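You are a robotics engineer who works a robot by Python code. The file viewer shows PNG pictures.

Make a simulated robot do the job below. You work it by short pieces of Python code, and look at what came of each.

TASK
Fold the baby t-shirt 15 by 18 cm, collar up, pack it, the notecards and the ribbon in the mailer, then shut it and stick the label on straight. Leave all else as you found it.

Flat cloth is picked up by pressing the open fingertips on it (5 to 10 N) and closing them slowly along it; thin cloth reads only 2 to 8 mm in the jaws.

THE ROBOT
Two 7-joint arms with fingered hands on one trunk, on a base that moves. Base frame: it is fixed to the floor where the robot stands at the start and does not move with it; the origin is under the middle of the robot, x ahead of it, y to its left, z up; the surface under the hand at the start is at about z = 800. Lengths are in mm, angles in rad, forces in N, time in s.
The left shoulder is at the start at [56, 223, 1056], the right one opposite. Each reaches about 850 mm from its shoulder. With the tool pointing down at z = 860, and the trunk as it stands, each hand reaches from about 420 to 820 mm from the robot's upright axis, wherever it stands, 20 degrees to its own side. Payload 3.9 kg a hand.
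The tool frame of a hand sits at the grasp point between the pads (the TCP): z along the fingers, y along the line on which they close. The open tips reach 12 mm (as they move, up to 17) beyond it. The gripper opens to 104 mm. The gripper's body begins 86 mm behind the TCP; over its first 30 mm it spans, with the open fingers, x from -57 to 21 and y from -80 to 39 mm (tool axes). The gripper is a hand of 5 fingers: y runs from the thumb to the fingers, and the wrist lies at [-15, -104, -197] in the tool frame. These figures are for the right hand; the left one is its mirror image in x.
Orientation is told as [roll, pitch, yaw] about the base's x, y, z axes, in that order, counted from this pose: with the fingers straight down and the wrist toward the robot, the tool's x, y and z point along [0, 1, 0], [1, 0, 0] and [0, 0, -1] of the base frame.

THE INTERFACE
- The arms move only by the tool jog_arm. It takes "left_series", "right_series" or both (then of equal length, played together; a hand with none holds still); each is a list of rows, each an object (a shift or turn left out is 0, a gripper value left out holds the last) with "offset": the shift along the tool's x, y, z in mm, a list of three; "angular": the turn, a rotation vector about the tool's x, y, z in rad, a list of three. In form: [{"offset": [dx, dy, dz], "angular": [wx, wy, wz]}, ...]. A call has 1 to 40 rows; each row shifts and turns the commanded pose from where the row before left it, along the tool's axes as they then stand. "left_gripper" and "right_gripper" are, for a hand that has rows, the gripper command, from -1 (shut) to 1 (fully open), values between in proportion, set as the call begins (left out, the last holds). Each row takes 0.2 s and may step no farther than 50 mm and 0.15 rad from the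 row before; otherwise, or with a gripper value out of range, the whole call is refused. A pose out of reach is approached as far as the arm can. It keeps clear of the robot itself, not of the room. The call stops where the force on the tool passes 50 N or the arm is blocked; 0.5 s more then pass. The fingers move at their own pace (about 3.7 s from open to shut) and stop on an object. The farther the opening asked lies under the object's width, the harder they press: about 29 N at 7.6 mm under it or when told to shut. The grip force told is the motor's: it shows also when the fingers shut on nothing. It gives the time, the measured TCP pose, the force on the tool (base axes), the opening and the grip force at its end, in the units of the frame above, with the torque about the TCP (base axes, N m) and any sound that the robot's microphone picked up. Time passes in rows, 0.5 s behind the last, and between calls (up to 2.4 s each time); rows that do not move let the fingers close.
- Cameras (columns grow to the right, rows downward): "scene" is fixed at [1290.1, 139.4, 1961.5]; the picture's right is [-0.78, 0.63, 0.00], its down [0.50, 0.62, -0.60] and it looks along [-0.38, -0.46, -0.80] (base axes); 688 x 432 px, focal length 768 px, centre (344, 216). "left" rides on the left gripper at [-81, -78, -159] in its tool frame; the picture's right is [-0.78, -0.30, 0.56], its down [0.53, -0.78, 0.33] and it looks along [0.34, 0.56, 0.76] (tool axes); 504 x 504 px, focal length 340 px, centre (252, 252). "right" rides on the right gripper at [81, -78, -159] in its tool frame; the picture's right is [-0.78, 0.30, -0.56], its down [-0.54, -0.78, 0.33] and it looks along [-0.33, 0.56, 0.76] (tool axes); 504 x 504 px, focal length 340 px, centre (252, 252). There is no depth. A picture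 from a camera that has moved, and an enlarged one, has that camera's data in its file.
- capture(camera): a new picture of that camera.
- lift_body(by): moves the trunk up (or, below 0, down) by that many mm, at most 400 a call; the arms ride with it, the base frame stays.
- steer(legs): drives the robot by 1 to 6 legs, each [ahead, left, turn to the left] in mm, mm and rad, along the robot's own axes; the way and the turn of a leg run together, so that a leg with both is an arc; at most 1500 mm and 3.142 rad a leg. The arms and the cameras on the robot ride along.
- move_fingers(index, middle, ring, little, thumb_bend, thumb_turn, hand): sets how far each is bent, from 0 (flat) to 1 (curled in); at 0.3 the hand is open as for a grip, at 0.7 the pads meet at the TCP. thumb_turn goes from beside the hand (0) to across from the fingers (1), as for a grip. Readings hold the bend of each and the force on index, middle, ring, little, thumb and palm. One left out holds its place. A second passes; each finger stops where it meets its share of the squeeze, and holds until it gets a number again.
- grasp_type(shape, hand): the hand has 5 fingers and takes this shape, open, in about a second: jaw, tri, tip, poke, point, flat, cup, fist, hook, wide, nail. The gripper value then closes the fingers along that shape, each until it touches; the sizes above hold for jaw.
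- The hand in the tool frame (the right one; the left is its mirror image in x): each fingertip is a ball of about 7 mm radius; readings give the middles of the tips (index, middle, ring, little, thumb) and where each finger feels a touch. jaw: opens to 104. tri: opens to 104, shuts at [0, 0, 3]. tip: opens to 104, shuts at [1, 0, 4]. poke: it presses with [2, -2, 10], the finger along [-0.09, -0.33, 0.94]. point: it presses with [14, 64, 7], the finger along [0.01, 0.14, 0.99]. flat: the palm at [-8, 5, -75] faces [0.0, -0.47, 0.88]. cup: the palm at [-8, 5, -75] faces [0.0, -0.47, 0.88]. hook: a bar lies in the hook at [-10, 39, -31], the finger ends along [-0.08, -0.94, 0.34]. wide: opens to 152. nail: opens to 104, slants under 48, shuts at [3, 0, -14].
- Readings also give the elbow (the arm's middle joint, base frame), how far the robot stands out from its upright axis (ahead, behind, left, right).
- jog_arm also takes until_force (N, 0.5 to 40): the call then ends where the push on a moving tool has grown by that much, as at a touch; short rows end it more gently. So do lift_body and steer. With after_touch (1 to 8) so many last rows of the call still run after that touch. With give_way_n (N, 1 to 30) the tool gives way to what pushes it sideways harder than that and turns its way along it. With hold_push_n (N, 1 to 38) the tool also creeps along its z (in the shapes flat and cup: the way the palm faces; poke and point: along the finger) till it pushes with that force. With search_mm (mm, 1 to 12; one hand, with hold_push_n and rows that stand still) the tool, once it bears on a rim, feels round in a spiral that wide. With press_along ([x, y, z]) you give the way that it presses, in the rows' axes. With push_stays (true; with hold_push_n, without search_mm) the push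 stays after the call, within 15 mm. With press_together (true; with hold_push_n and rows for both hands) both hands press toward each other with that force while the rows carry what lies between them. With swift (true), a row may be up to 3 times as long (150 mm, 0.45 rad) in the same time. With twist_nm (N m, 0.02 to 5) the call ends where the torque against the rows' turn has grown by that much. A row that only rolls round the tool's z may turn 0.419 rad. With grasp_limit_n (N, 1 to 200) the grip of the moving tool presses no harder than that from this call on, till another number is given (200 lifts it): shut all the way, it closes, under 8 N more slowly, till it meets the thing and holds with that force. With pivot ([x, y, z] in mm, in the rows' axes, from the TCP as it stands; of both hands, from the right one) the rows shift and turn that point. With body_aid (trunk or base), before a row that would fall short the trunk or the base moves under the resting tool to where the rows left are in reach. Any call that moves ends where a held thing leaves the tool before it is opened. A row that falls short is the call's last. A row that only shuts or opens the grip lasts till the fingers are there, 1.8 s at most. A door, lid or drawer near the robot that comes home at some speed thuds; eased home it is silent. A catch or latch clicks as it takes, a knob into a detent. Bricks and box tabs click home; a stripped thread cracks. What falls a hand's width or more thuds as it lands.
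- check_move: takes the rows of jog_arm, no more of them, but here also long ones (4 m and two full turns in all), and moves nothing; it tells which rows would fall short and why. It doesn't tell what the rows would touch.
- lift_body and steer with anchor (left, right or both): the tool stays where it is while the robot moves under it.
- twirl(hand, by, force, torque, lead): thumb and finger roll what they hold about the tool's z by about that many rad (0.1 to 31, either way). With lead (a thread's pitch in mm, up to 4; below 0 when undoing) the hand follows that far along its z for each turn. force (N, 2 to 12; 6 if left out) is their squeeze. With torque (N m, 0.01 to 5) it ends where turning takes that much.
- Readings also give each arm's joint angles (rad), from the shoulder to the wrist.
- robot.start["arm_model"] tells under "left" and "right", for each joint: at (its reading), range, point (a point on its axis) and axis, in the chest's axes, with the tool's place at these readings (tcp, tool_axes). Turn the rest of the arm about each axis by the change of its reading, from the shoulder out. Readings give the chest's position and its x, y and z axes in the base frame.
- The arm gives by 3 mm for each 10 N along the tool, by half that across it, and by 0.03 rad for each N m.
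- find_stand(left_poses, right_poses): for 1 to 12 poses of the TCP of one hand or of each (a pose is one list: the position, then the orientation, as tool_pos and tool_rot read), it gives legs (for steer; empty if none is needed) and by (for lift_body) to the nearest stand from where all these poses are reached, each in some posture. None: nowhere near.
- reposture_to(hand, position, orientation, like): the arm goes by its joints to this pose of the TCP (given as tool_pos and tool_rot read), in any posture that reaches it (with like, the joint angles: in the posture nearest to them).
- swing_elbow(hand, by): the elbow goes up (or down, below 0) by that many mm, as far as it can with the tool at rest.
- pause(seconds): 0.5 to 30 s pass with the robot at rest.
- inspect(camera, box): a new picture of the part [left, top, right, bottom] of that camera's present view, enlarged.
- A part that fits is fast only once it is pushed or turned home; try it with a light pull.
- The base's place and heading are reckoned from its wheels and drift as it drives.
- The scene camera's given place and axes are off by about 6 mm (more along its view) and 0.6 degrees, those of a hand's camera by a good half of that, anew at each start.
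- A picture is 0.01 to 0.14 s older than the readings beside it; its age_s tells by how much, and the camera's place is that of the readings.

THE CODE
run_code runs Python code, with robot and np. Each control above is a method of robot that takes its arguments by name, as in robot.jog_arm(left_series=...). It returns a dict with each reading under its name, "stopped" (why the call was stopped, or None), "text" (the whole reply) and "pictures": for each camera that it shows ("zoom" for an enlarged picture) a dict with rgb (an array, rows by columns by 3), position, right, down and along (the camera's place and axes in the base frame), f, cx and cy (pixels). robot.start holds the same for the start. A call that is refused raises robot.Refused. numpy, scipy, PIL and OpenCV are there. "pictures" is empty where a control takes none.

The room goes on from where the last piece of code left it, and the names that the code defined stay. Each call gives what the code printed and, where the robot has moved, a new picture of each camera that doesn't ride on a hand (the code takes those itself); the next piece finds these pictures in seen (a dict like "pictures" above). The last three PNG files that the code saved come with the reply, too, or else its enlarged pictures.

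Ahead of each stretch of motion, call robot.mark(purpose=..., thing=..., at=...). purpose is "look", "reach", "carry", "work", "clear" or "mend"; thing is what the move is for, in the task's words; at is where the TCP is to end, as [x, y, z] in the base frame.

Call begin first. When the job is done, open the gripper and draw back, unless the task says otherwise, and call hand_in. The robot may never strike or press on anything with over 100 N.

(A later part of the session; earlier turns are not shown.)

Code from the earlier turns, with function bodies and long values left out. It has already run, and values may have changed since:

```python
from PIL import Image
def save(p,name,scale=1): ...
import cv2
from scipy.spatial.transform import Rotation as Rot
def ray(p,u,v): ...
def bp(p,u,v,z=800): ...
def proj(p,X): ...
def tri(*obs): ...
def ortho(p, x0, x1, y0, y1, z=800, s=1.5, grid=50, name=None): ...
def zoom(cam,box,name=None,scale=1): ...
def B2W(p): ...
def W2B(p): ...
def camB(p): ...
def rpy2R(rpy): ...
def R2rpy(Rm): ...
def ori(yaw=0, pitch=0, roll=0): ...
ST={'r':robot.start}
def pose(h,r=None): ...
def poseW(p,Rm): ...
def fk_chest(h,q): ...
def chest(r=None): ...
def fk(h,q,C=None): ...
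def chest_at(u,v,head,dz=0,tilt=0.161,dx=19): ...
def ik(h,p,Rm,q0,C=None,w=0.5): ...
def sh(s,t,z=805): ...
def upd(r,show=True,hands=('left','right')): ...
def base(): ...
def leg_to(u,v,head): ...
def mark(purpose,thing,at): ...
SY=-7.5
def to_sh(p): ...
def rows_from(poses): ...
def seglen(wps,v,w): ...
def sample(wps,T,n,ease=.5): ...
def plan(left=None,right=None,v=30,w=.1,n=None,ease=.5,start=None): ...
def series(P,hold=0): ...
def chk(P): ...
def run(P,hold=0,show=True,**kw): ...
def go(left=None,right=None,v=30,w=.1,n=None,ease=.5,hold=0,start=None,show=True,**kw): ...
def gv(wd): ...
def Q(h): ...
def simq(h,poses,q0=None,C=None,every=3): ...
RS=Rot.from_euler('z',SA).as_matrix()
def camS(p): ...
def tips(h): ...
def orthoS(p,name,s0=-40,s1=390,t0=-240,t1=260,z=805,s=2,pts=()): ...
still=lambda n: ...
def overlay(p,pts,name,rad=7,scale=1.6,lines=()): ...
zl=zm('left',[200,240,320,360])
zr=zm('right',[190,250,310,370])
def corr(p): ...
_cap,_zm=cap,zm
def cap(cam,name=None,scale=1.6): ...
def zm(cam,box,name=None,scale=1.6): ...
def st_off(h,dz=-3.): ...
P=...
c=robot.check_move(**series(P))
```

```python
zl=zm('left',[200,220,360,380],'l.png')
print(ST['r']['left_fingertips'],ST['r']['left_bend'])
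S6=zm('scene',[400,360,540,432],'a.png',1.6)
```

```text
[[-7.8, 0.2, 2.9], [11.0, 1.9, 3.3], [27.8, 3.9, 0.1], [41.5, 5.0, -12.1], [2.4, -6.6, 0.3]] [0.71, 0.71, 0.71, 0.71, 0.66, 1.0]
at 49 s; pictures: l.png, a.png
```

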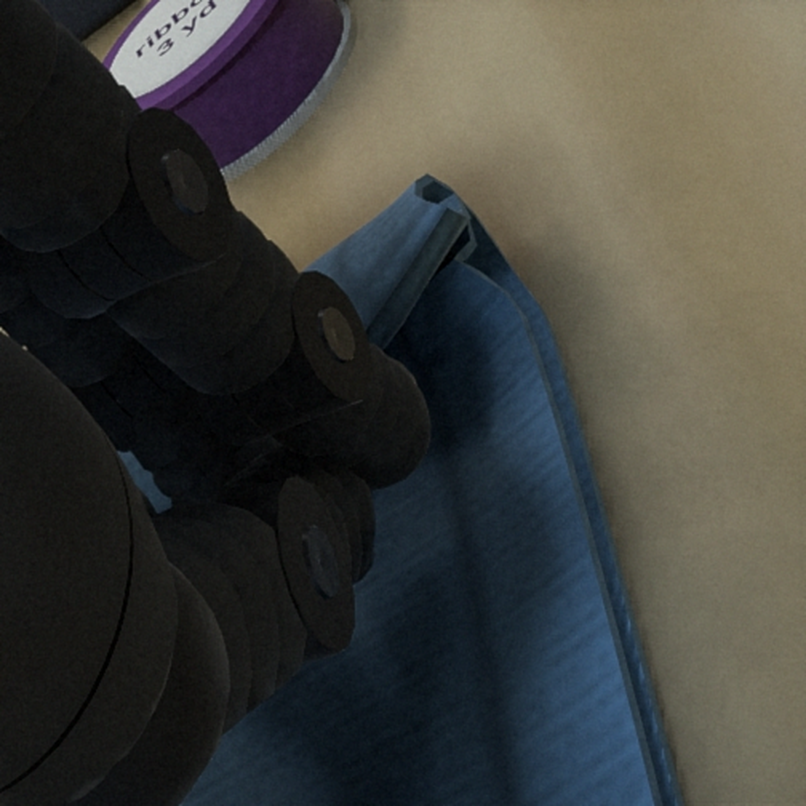

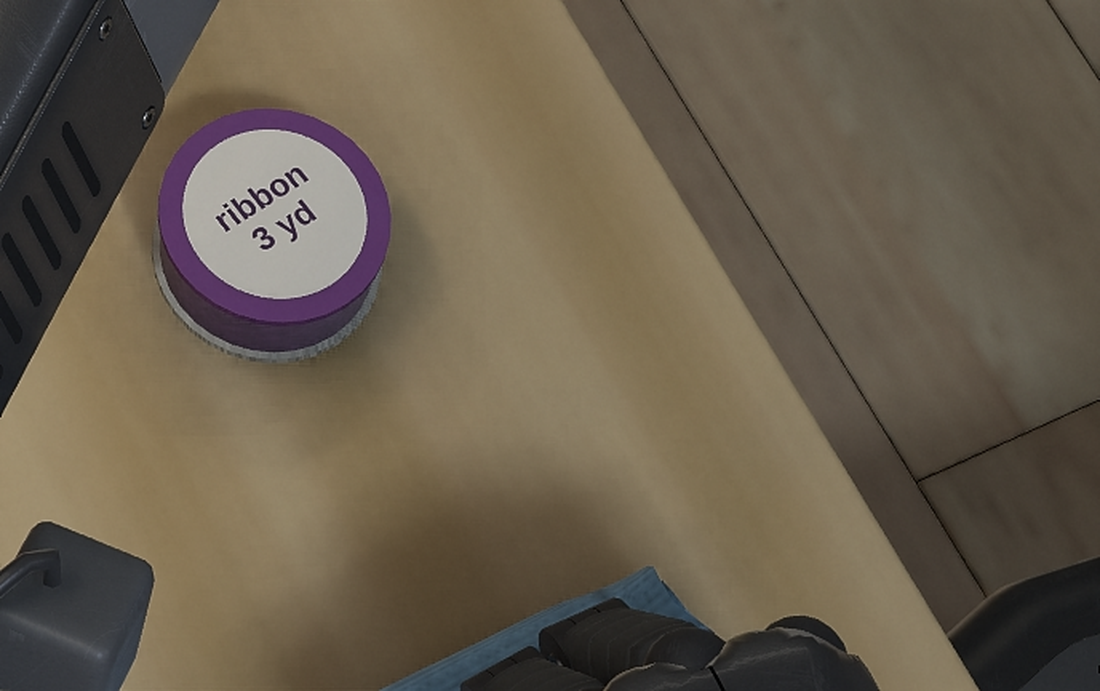

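```python
print(to_sh(bp(S6,653/1.6,567/1.6,815)), to_sh(bp(S6,274/1.6,215/1.6,822)), to_sh(bp(zl,430/1.6,177/1.6,815)))
mark('mend','baby t-shirt, right hem corner',sh(24,-42,818.5))
go(left=[(sh(22,-60,836),ori(SY-90,-20)),(sh(23,-88,838),ori(SY-90,-4)),(sh(24,-95,819),ori(SY-90,3))],v=12,w=.09,left_gripper=gv(22))
zl=zm('left',[180,200,380,400],'l.png')
print([ (to_sh(t).round(0),round(t[2],1)) for t in tips('left')])
```

```text
[ -4.   -94.01] [  43.35 -183.44] [   3.33 -102.88]
t 51.2 stopped None
left p [850.2 125.7 818.7] rpy [  0.3   3.2 -97.7] F [-0.1 -0.3 -0.3] w 20.6 g 0.1 ff [0.0, 0.1, 0.0, 0.0, 0.0, 0.1] elb [838. 513. 971.]
  | left joints allow a turn about the tool's z of: [1.047, -1.745]
[(array([  18., -113.]), np.float64(813.8)), (array([  34., -113.]), np.float64(813.8)), (array([  52., -114.]), np.float64(817.6)), (array([  67., -118.]), np.float64(829.9)), (array([ 24., -77.]), np.float64(816.9))]
at 51 s; pictures: scene, l.png
```

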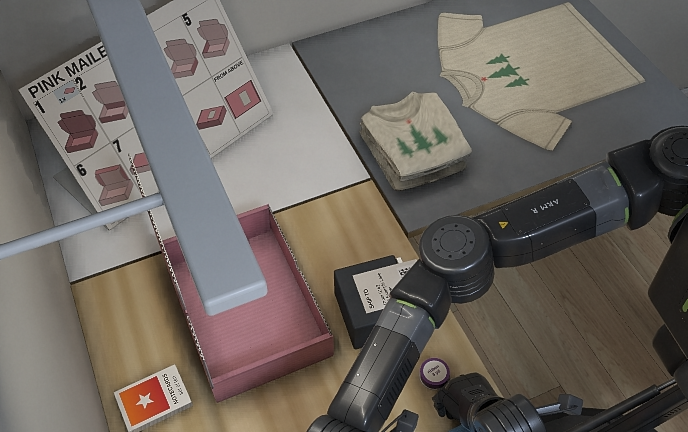

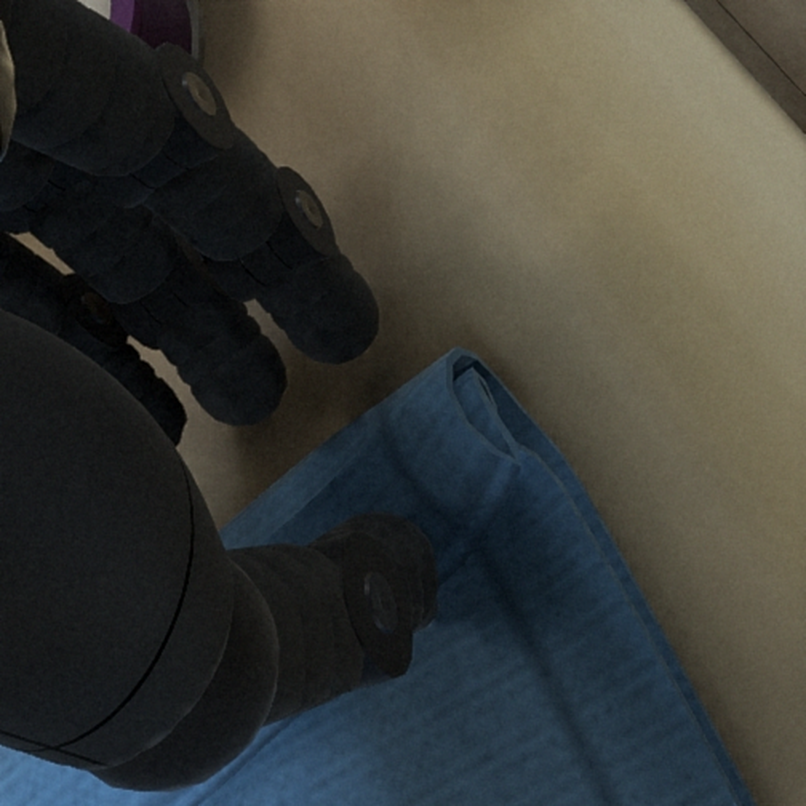

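```python
go(left=[(sh(24,-80,819),ori(SY-90,2)),(sh(24,-52,818.5),ori(SY-90,0))],v=6)
zl=zm('left',[180,200,380,400],'l.png'); R6=cap('right')
a=orthoS(zl,None,pts=list(tips('left')),s0=-30,s1=150,t1=50,t0=-130,s=4,z=809)
b=orthoS(R6,None,pts=list(tips('left'))+list(tips('right')),s0=0,s1=360,t1=100,t0=-130,s=2,z=807)
Image.fromarray(np.hstack([a,b])).save('a.png')
```

```text
t 53.3 stopped None
left p [855.7 169.8 819.4] rpy [ -0.1  -0.2 -97.7] F [ 0.3 -0.3  0.2] w 20.6 g 0.0 ff [0.0, 0.1, 0.0, 0.0, 0.0, 0.0] elb [825. 565. 969.]
  | left joints allow a turn about the tool's z of: [1.571, -1.745]
at 53 s; pictures: scene, l.png, a.png
```

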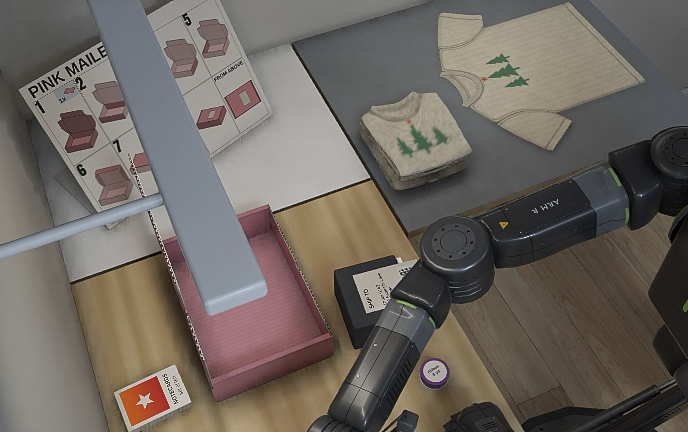

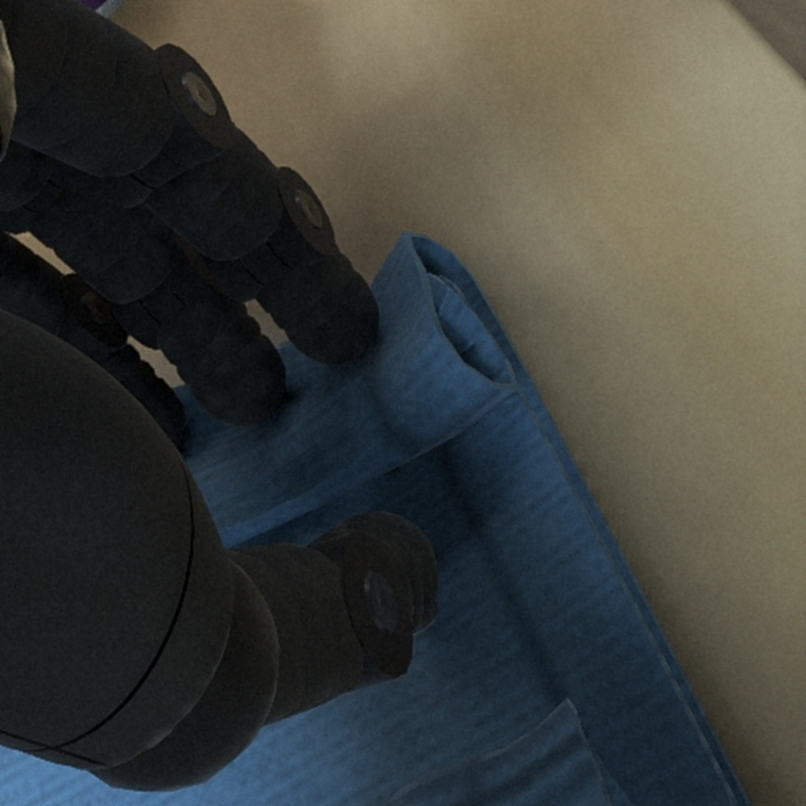

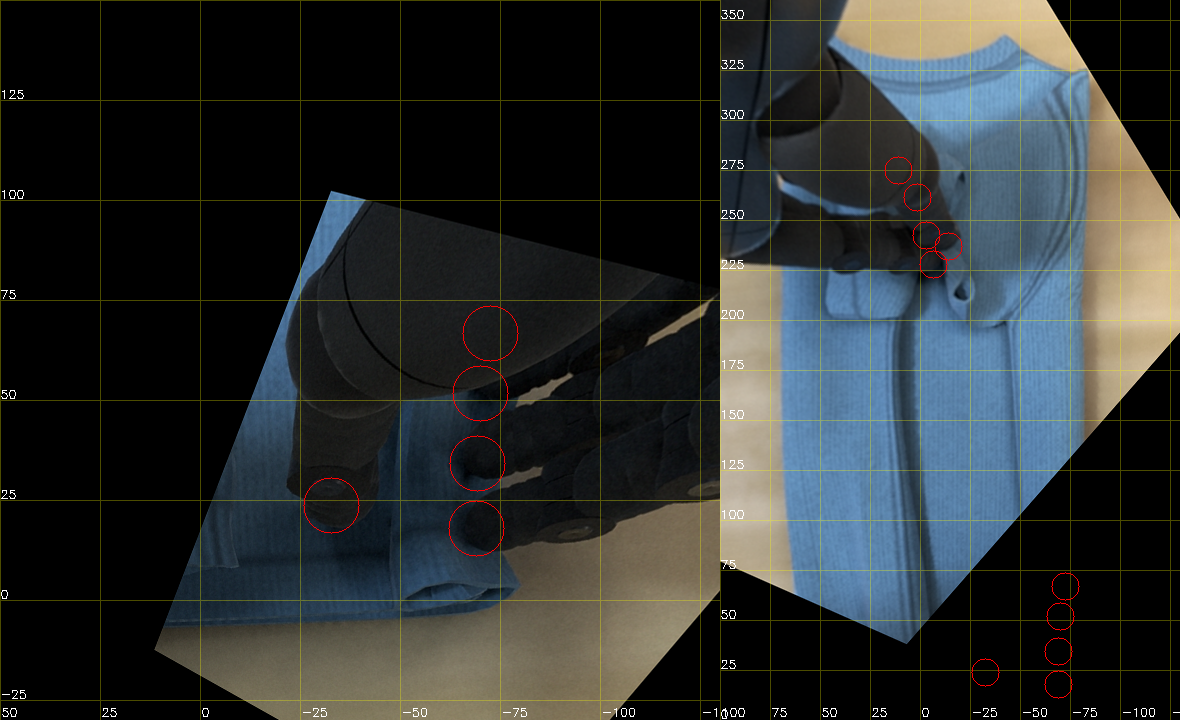

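```python
def chk1(P,n=None):
    c=robot.check_move(**series(P)); t=[l for l in c['text'].split('\n') if 'fingertips at' not in l]; print('check:',' | '.join(t)); return 'every row' in c['text']
for yw in (20,28,35):
    Lw=[(sh(24,-48,850),ori(SY-90)),(sh(90,50,885),ori(SY-75)),(sh(240,75,880),ori(SY-50)),(sh(322,52,845),ori(SY-yw)),(sh(322,52,813),ori(SY-yw))]
    Rw=[(sh(236,6,838),ori(SY+106,20)),(sh(245,-30,880),ori(SY+85,8)),(sh(290,-65,878),ori(SY+50)),(sh(314,-66,845),ori(SY+yw)),(sh(314,-66,813),ori(SY+yw))]
    print(yw); chk1(plan(left=Lw,right=Rw,v=40,w=.12))
    for pe in (-25,-45):
        L2w=Lw+[(sh(200,52,920),ori(SY-yw,pe/2)),(sh(-10,52,830),ori(SY-yw,pe))]
        R2w=Rw+[(sh(200,-66,920),ori(SY+yw,pe/2)),(sh(-10,-66,830),ori(SY+yw,pe))]
        chk1(plan(left=L2w,right=R2w,v=40,w=.12))
```

```text
20
check: every row is in reach
check: every row is in reach
check: every row is in reach
28
check: every row is in reach
check: every row is in reach
check: every row is in reach
35
check: every row is in reach
check: every row is in reach
check: every row is in reach
at 53 s; pictures: scene
```

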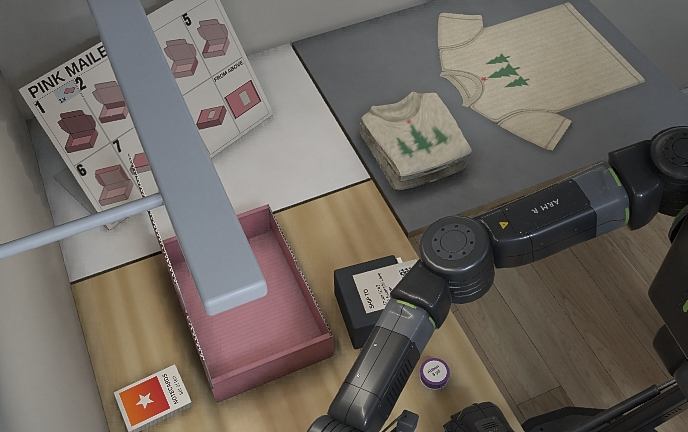

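```python
mark('reach','baby t-shirt, shoulders',sh(318,52,845))
Lw=[(sh(24,-50,838),ori(SY-90)),(sh(50,10,880),ori(SY-85)),(sh(200,80,885),ori(SY-60)),(sh(318,54,848),ori(SY-36))]
Rw=[(sh(236,8,836),ori(SY+106,18)),(sh(238,0,872),ori(SY+98,10)),(sh(275,-60,882),ori(SY+62)),(sh(311,-64,848),ori(SY+36))]
P=plan(left=Lw,right=Rw,v=22,w=.09)
P['right']=sample([pose('right')]+Rw,np.array([3,3,6,5.]),len(P['left'])-1,.3)
P['left']=sample([pose('left')]+Lw,np.array([2,3.5,6,5.5]),len(P['left'])-1,.3)
print(len(P['left']),min(np.linalg.norm((a[0]+a[1]@np.array([-81,-78,-159]))-(b[0]+b[1]@np.array([81,-78,-159]))) for a,b in zip(P['left'],P['right'])))
if chk1(P):
    run(P,left_gripper=gv(26),right_gripper=gv(26))
    L7=cap('left','l.png');R7=cap('right','r.png')
    a=orthoS(L7,None,pts=list(tips('left'))+list(tips('right')),t1=130,t0=-170,s=2,z=808)
    b=orthoS(R7,None,pts=list(tips('left'))+list(tips('right')),t1=130,t0=-170,s=2,z=808)
    Image.fromarray(np.hstack([a,b])).save('a.png')
```

```text
19 78.94470249661657
check: every row is in reach
t 57.6 stopped None
left p [1161.5  236.4  847.8] rpy [  0.1   0.2 -43.2] F [ 0.2 -0.  -0.3] w 23.7 g 0.0 ff [0.0, 0.0, 0.0, 0.0, 0.0, 0.0] elb [ 869.  521. 1027.]
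right p [1138.9  120.7  848. ] rpy [ 0.2  0.  28.6] F [-0.1  0.4 -0.6] w 27.0 g 0.0 ff [0.0, 0.1, 0.0, 0.0, 0.1, 0.0] elb [ 803. -109. 1093.]
  | left joints allow a turn about the tool's z of: [0.698, -1.745]
  | right joints allow a turn about the tool's z of: [1.92, -0.873]
at 58 s; pictures: scene, l.png, r.png, a.png
```

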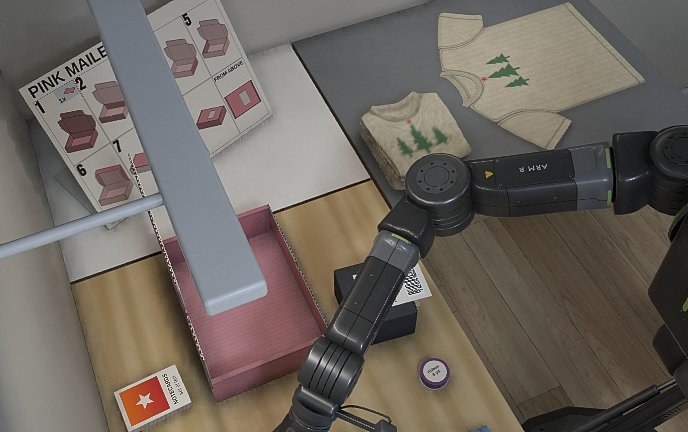

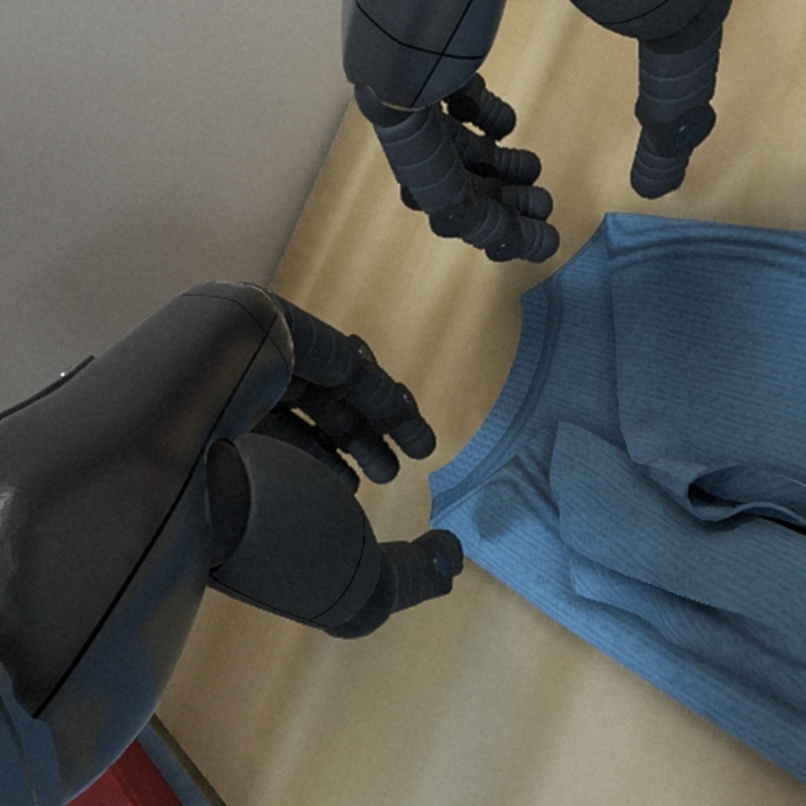

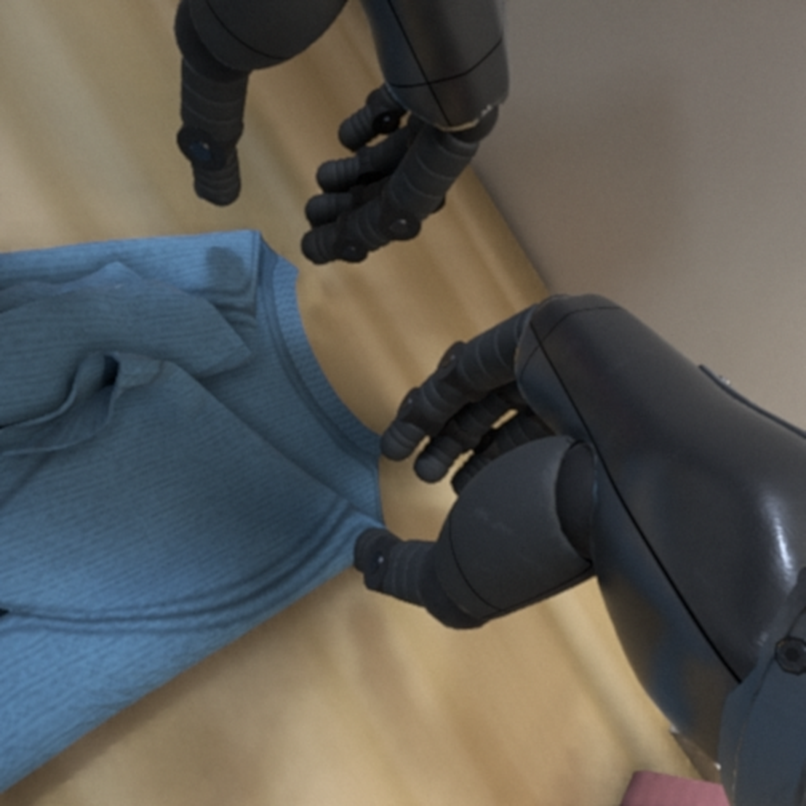

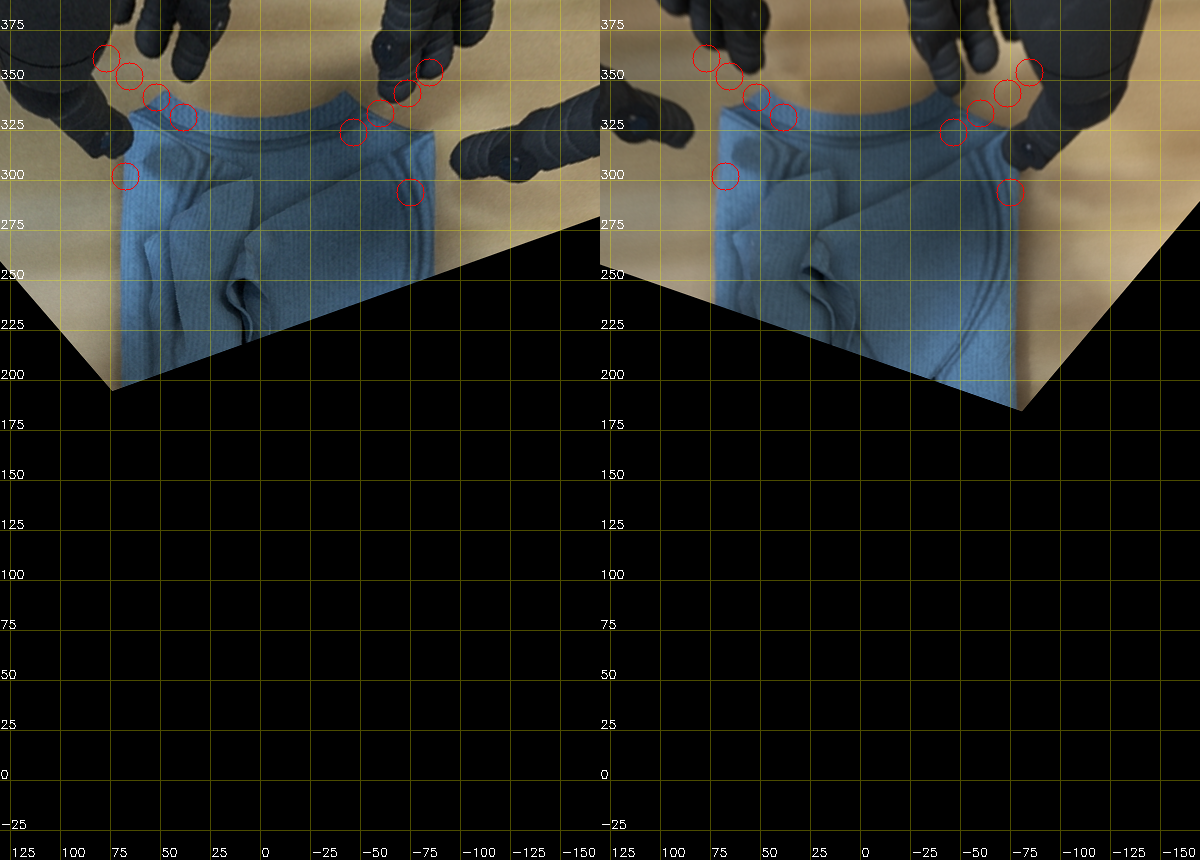

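```python
go(left=[(sh(327,52,821),ori(SY-36,1))],right=[(sh(320,-64,821),ori(SY+36,1))],n=4)
r=upd(robot.jog_arm(left_series=still(4),right_series=still(4),hold_push_n=7))
mark('work','baby t-shirt, pinch the shoulders',sh(327,47,813))
def trow(h,d):  # bench-frame shift -> tool row
    return {'offset':[float(x) for x in pose(h)[1].T@np.asarray(d,float)]}
r=upd(robot.jog_arm(left_series=[trow('left',RS@[0,-1.2,0])]*4+still(3),right_series=[trow('right',RS@[0,1.2,0])]*4+still(3),hold_push_n=7,left_gripper=-1,right_gripper=-1))
for h in('left','right'): print(h,ST['r'][h+'_fingertips'],to_sh(pose(h)[0]))
cap('left','l.png');cap('right','r.png');
```

```text
t 59.2 stopped None
left p [1170.   232.3  821.4] rpy [  0.    0.7 -43.8] F [-0.1 -0.1 -0.3] w 23.7 g 0.1 ff [0.1, 0.0, 0.1, 0.0, 0.1, 0.0] elb [ 868.  504. 1022.]
right p [1147.9  118.5  820.5] rpy [-0.1  1.3 28.6] F [-0.1 -0.  -0.3] w 27.0 g 0.1 ff [0.0, 0.0, 0.1, 0.0, 0.1, 0.0] elb [ 807.  -92. 1080.]
  | left joints allow a turn about the tool's z of: [0.524, -1.571]
  | right joints allow a turn about the tool's z of: [1.745, -0.698]
t 60.6 stopped None
left p [1170.2  232.1  813.1] rpy [  0.    0.7 -43.8] F [-0.6  0.8  7. ] w 25.0 g 0.0 ff [0.1, 0.0, 0.0, 0.0, 0.1, 0.0] elb [ 867.  500. 1019.]
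right p [1147.4  119.1  814. ] rpy [-0.1  1.3 28.7] F [-0.5 -0.1  6.5] w 27.4 g 0.1 ff [0.1, 0.1, 0.0, 0.0, 0.0, 0.0] elb [ 808.  -89. 1076.]
  | left joints allow a turn about the tool's z of: [0.524, -1.571]
  | right joints allow a turn about the tool's z of: [1.745, -0.698]
t 62.5 stopped None
left p [1169.2  227.2  812.7] rpy [  0.    0.7 -43.8] F [-0.8  0.8  5.4] w 0.0 g 28.7 ff [0.0, 0.0, 0.1, 0.0, 0.0, 0.0] elb [ 868.  497. 1019.]
right p [1147.6  124.1  813.5] rpy [-0.1  1.3 28.7] F [-1.6 -0.3  4.3] w 0.0 g 28.5 ff [0.0, 0.0, 0.0, 0.1, 0.0, 0.0] elb [ 809.  -85. 1075.]
  | left joints allow a turn about the tool's z of: [0.524, -1.571]
  | right joints allow a turn about the tool's z of: [1.571, -0.698]
left [[-6.0, -0.1, 3.4], [11.5, 0.5, 3.1], [28.1, -0.1, 0.5], [41.5, 1.3, -11.5], [2.0, -9.3, 2.6]] [326.92  46.25]
right [[5.9, 2.1, 3.8], [-11.5, 3.3, 3.4], [-27.0, 0.3, -0.8], [-42.1, 1.2, -12.5], [-0.6, -8.5, 2.6]] [319.03 -58.78]
at 64 s; pictures: scene, l.png, r.png
```

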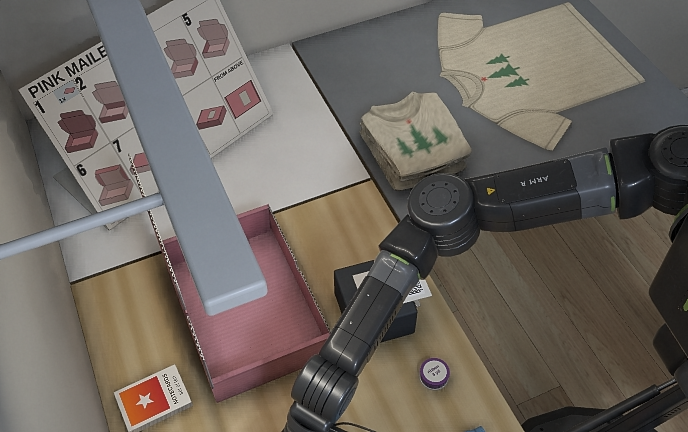

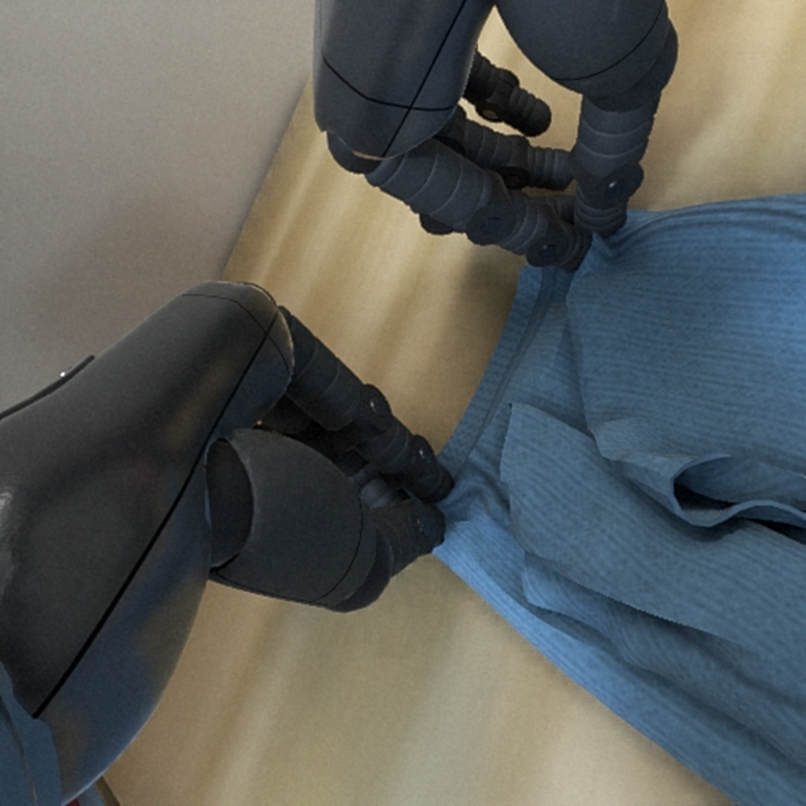

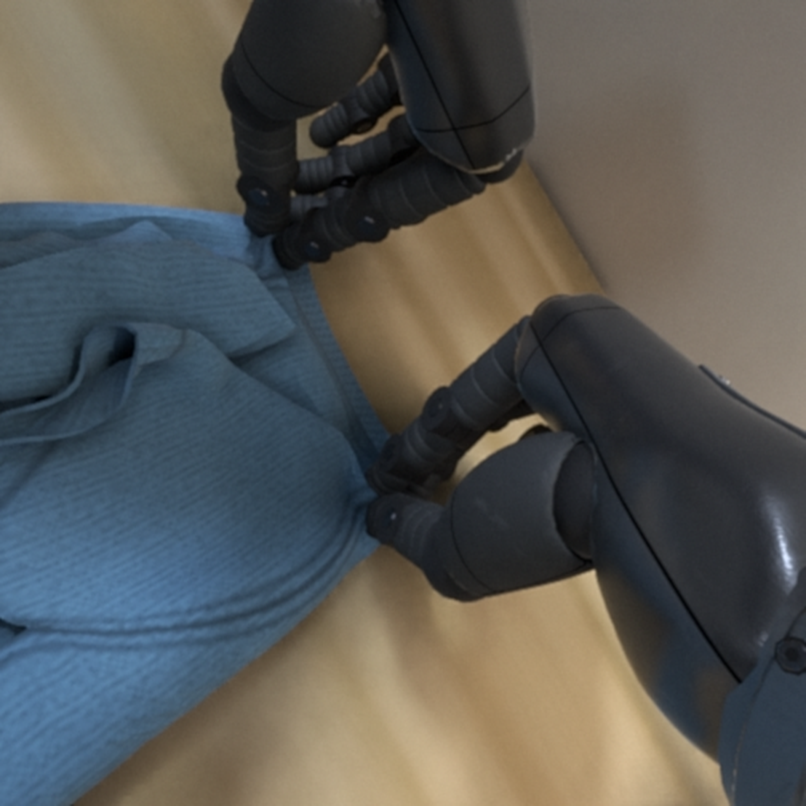

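```python
def Rt(deg): return RS@Rot.from_euler('y',np.radians(deg)).as_matrix()@RS.T
RL0=pose('left')[1];RR0=pose('right')[1]
def foldwp(lst,tl=46,tr=-58.5):
    return dict(left=[(sh(s+4,tl,z),Rt(a)@RL0) for s,z,a in lst],right=[(sh(s-4,tr,z),Rt(a)@RR0) for s,z,a in lst])
mark('work','baby t-shirt, fold collar end over',sh(-20,-6,832))
P=plan(**foldwp([(316,832,-3),(290,860,-9),(235,876,-16)]),v=14,w=.06,start={h:st_off(h,-2) for h in('left','right')})
run(P)
for h in('left','right'): print(h,ST['r'][h+'_fingertips'],to_sh(pose(h)[0]))
cap('left','l.png');cap('right','r.png');
```

```text
t 66.5 stopped None
left p [1082.1  238.7  874.9] rpy [  9.7 -11.8 -44.6] F [ 0.4 -0.1 -0.2] w 0.0 g 28.7 ff [0.1, 0.1, 0.0, 0.0, 0.1, 0.0] elb [829. 590. 987.]
right p [1060.7  135.1  875.2] rpy [ -9.4 -11.3  29.5] F [ 0.2  0.1 -0.3] w 0.0 g 28.8 ff [0.0, 0.0, 0.1, 0.1, 0.0, 0.0] elb [ 760. -169. 1082.]
  | left joints allow a turn about the tool's z of: [3.142, -1.745]
  | right joints allow a turn about the tool's z of: [1.745, -3.142]
left [[-6.7, 1.2, 4.3], [11.3, 2.1, 4.7], [28.1, -0.1, 0.5], [41.5, 1.3, -11.5], [1.3, -8.6, 1.6]] [239.09  46.33]
right [[7.2, 1.1, 4.1], [-6.8, 2.5, 6.0], [-27.0, 0.3, -0.8], [-42.1, 1.2, -12.5], [0.2, -8.3, 1.8]] [231.39 -59.16]
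at 67 s; pictures: scene, l.png, r.png
```

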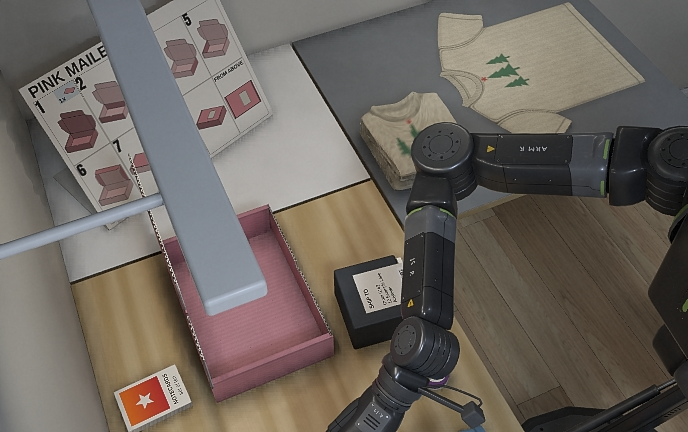

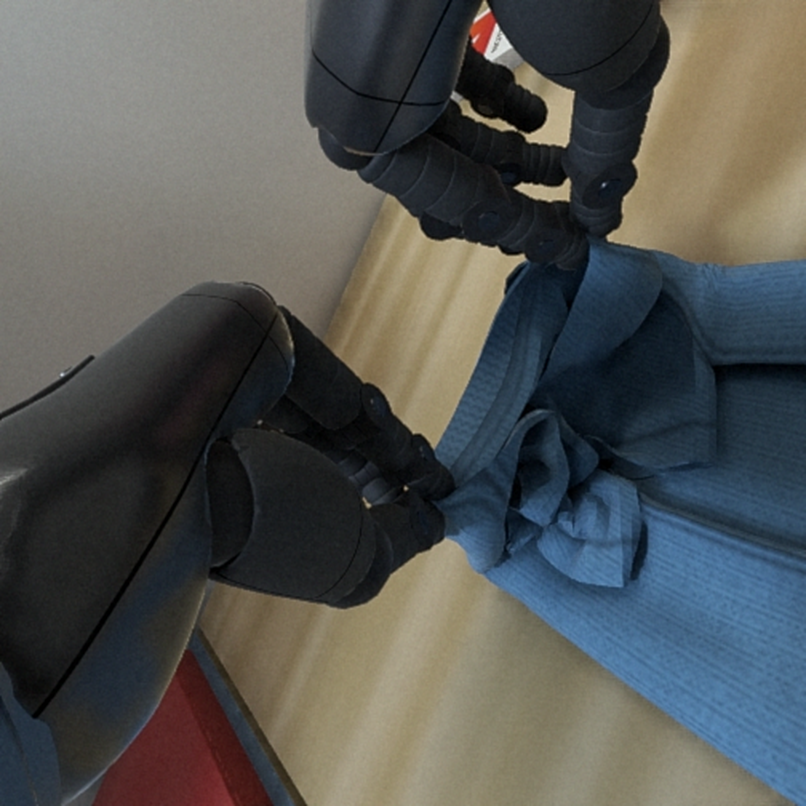

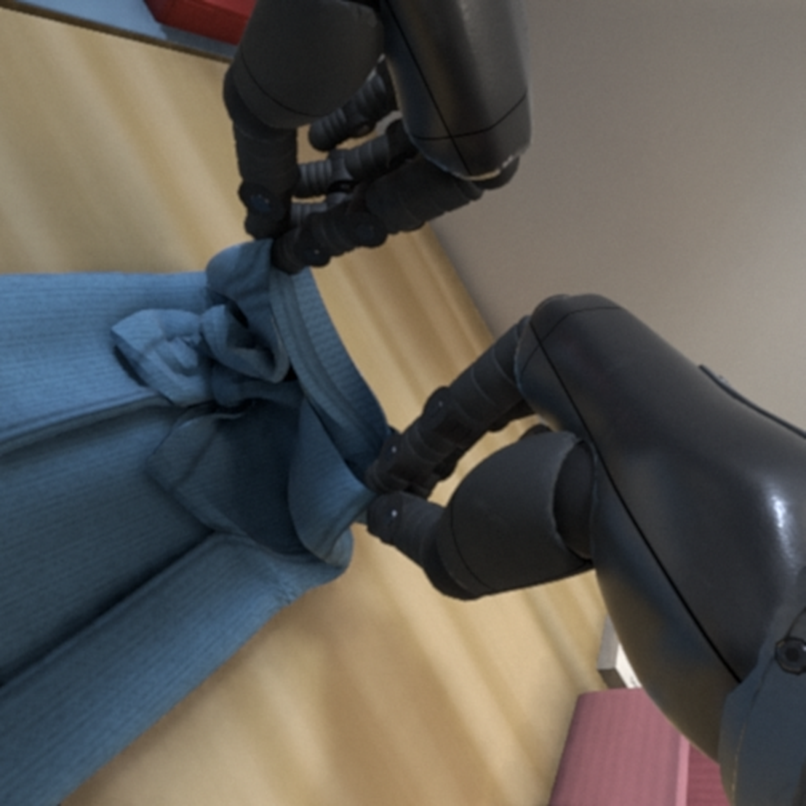

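```python
r=upd(robot.steer(legs=[[-150,1.2,0]]))
print(base())
for h in('left','right'): print(h,to_sh(pose(h)[0]))
L8=cap('left','l.png');R8=cap('right','r.png')
a=orthoS(L8,None,pts=list(tips('left'))+list(tips('right')),t1=130,t0=-170,s=2,z=808)
b=orthoS(R8,None,pts=list(tips('left'))+list(tips('right')),t1=130,t0=-170,s=2,z=808)
Image.fromarray(np.hstack([a,b])).save('a.png')
```

```text
t 69.4 stopped None
left p [931.9 257.8 874.6] rpy [  9.6 -11.8 -44.7] F [-0.2 -0.1 -0.3] w 0.0 g 28.1 ff [0.1, 0.1, 0.1, 0.1, 0.0, 0.0] elb [679. 610. 987.]
right p [910.5 154.2 874.8] rpy [ -9.7 -11.6  29.3] F [ 0.2 -0.  -0.2] w 0.0 g 28.9 ff [0.1, 0.0, 0.0, 0.1, 0.0, 0.0] elb [ 608. -149. 1081.]
(np.float64(371.9658726911891), np.float64(283.1052093358265), np.float64(-7.047380880109126))
left [87.73 45.62]
right [ 80.03 -59.86]
at 69 s; pictures: scene, l.png, r.png, a.png
```

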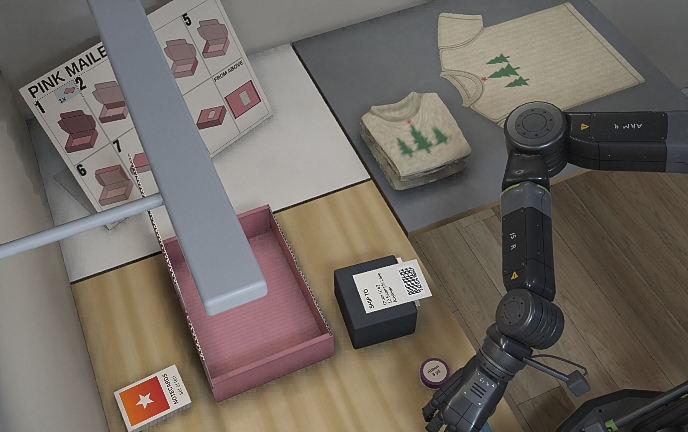

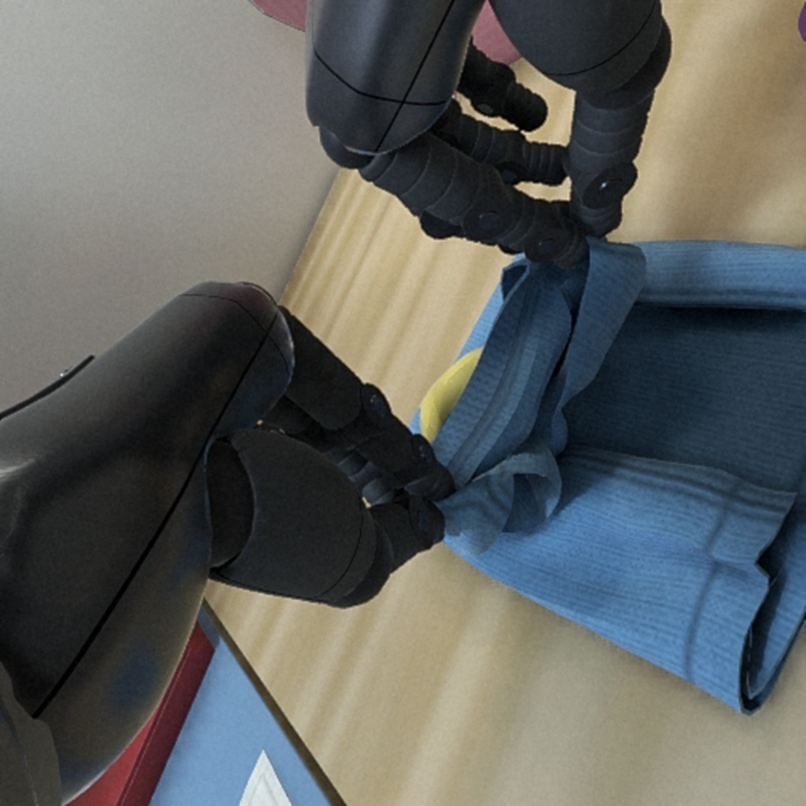

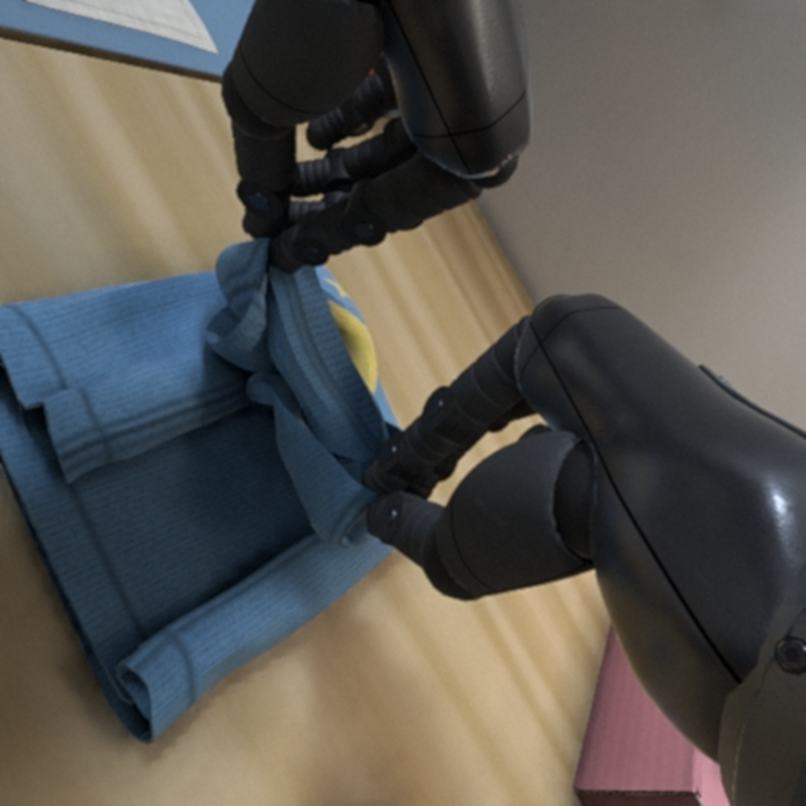

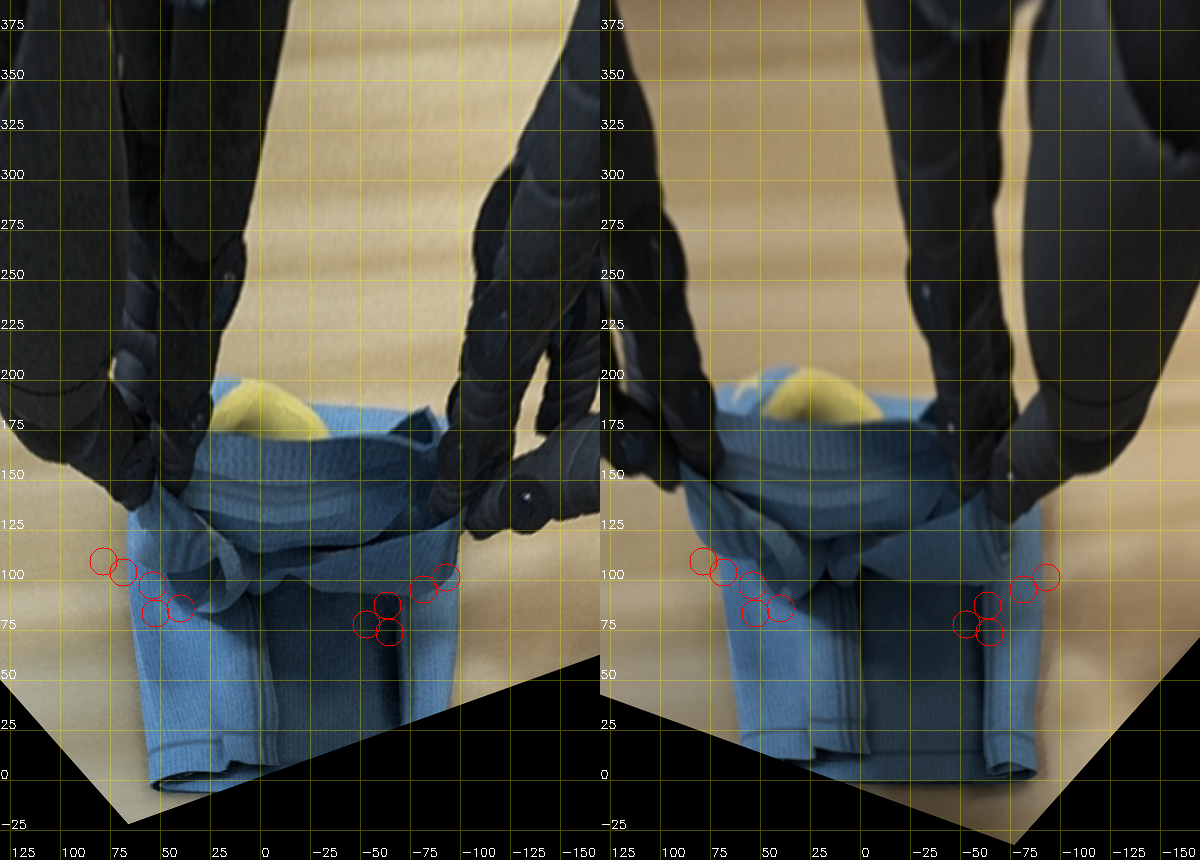

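```python
P=plan(**foldwp([(45,866,-28),(12,846,-40),(-5,827,-50)],tl=40,tr=-64.5),v=14,w=.06)
simq('left',P['left'],every=30); simq('right',P['right'],every=30)
if chk1(P):
    run(P)
    L8=cap('left','l.png');R8=cap('right','r.png')
    S8=zm('scene',[400,340,560,432],'a.png',1.2)
```

```text
left 0 [932. 258. 875.] [ 0.96  0.49 -1.05  1.74  0.55 -1.07  0.4 ] 0.0 0.0 elb [681. 609. 986.] wr [ 818.  345. 1046.]
left 10 [843. 264. 827.] [ 0.37  0.55 -1.05  1.99 -0.72 -0.77  0.81] 0.0 0.0 elb [544. 643. 890.] wr [655. 362. 898.]
right 0 [911. 154. 875.] [ 1.32  0.63 -1.54  1.79  0.61 -0.88  0.77] 0.0 0.0 elb [ 609. -149. 1081.] wr [ 778.  101. 1047.]
right 10 [822. 161. 827.] [ 0.8   0.72 -1.58  2.04 -0.74 -1.04  1.22] 0.0 0.0 elb [ 519. -161.  971.] wr [615. 117. 900.]
check: every row is in reach
t 72.5 stopped None
left p [842.6 264.5 827.5] rpy [ 35.  -37.6 -56. ] F [ 0.1 -0.4  0.1] w 0.0 g 29.1 ff [0.1, 0.0, 0.0, 0.0, 0.1, 0.0] elb [543. 645. 892.]
right p [820.9 161.1 826.9] rpy [-35.  -37.2  40.3] F [-0.7  0.6 -0.2] w 0.0 g 28.8 ff [0.0, 0.0, 0.0, 0.0, 0.1, 0.0] elb [ 518. -161.  969.]
  | left joints allow a turn about the tool's z of: [4.014, -1.396]
  | right joints allow a turn about the tool's z of: [1.745, -1.745]
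at 73 s; pictures: scene, l.png, r.png, a.png
```

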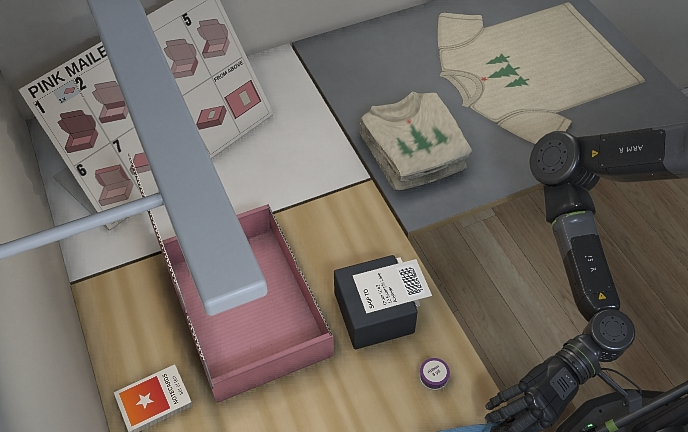

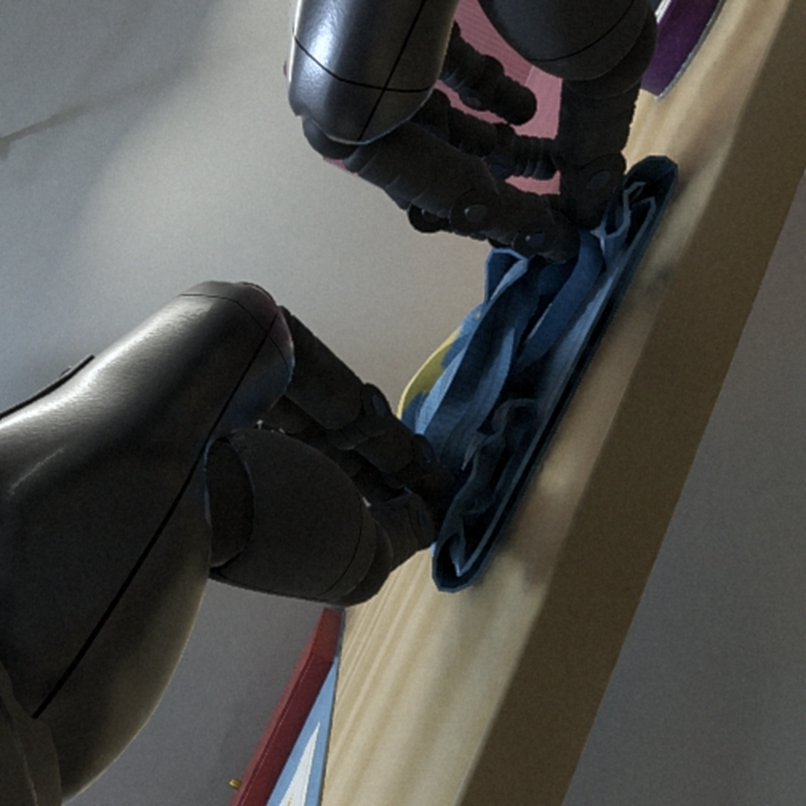

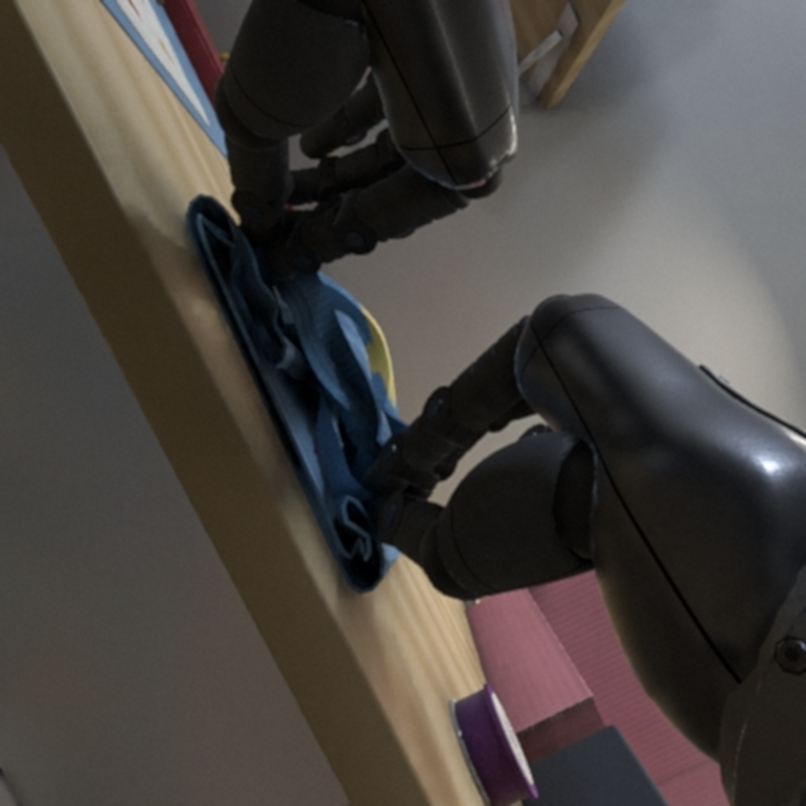

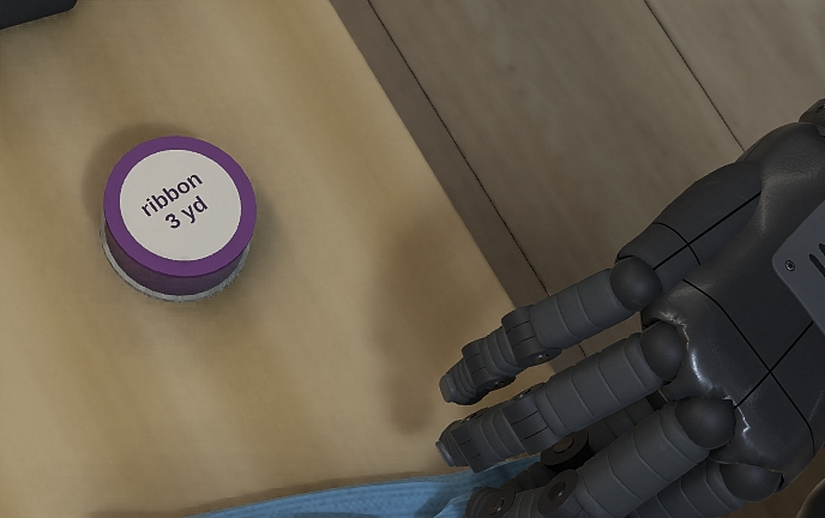

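```python
run(plan(**foldwp([(-16,823,-52)],tl=41,tr=-66),n=3),show=False)
mark('clear','baby t-shirt, collar end',sh(-45,-12,860))
W=foldwp([(-19,824,-50),(-32,826,-42),(-44,850,-32)],tl=45,tr=-70)
P={h:sample([pose(h)]+W[h],np.array([3,3,3.]),9,.2) for h in W}
run(P,left_gripper=gv(24),right_gripper=gv(24))
L9=cap('left','l.png');R9=cap('right','r.png')
```

```text
t 76.0 stopped None
left p [805.5 273.9 849.5] rpy [ 20.2 -24.8 -48. ] F [-0.1 -0.  -0.4] w 24.2 g 0.0 ff [0.1, 0.1, 0.0, 0.0, 0.0, 0.1] elb [576. 656. 916.]
right p [782.3 160.8 850.1] rpy [-20.2 -24.3  32.8] F [-0.1 -0.1 -0.5] w 23.7 g 0.1 ff [0.0, 0.1, 0.1, 0.0, 0.0, 0.0] elb [ 531. -180. 1005.]
  | left joints allow a turn about the tool's z of: [4.887, -1.571]
  | right joints allow a turn about the tool's z of: [1.92, -1.396]
at 77 s; pictures: scene, l.png, r.png
```

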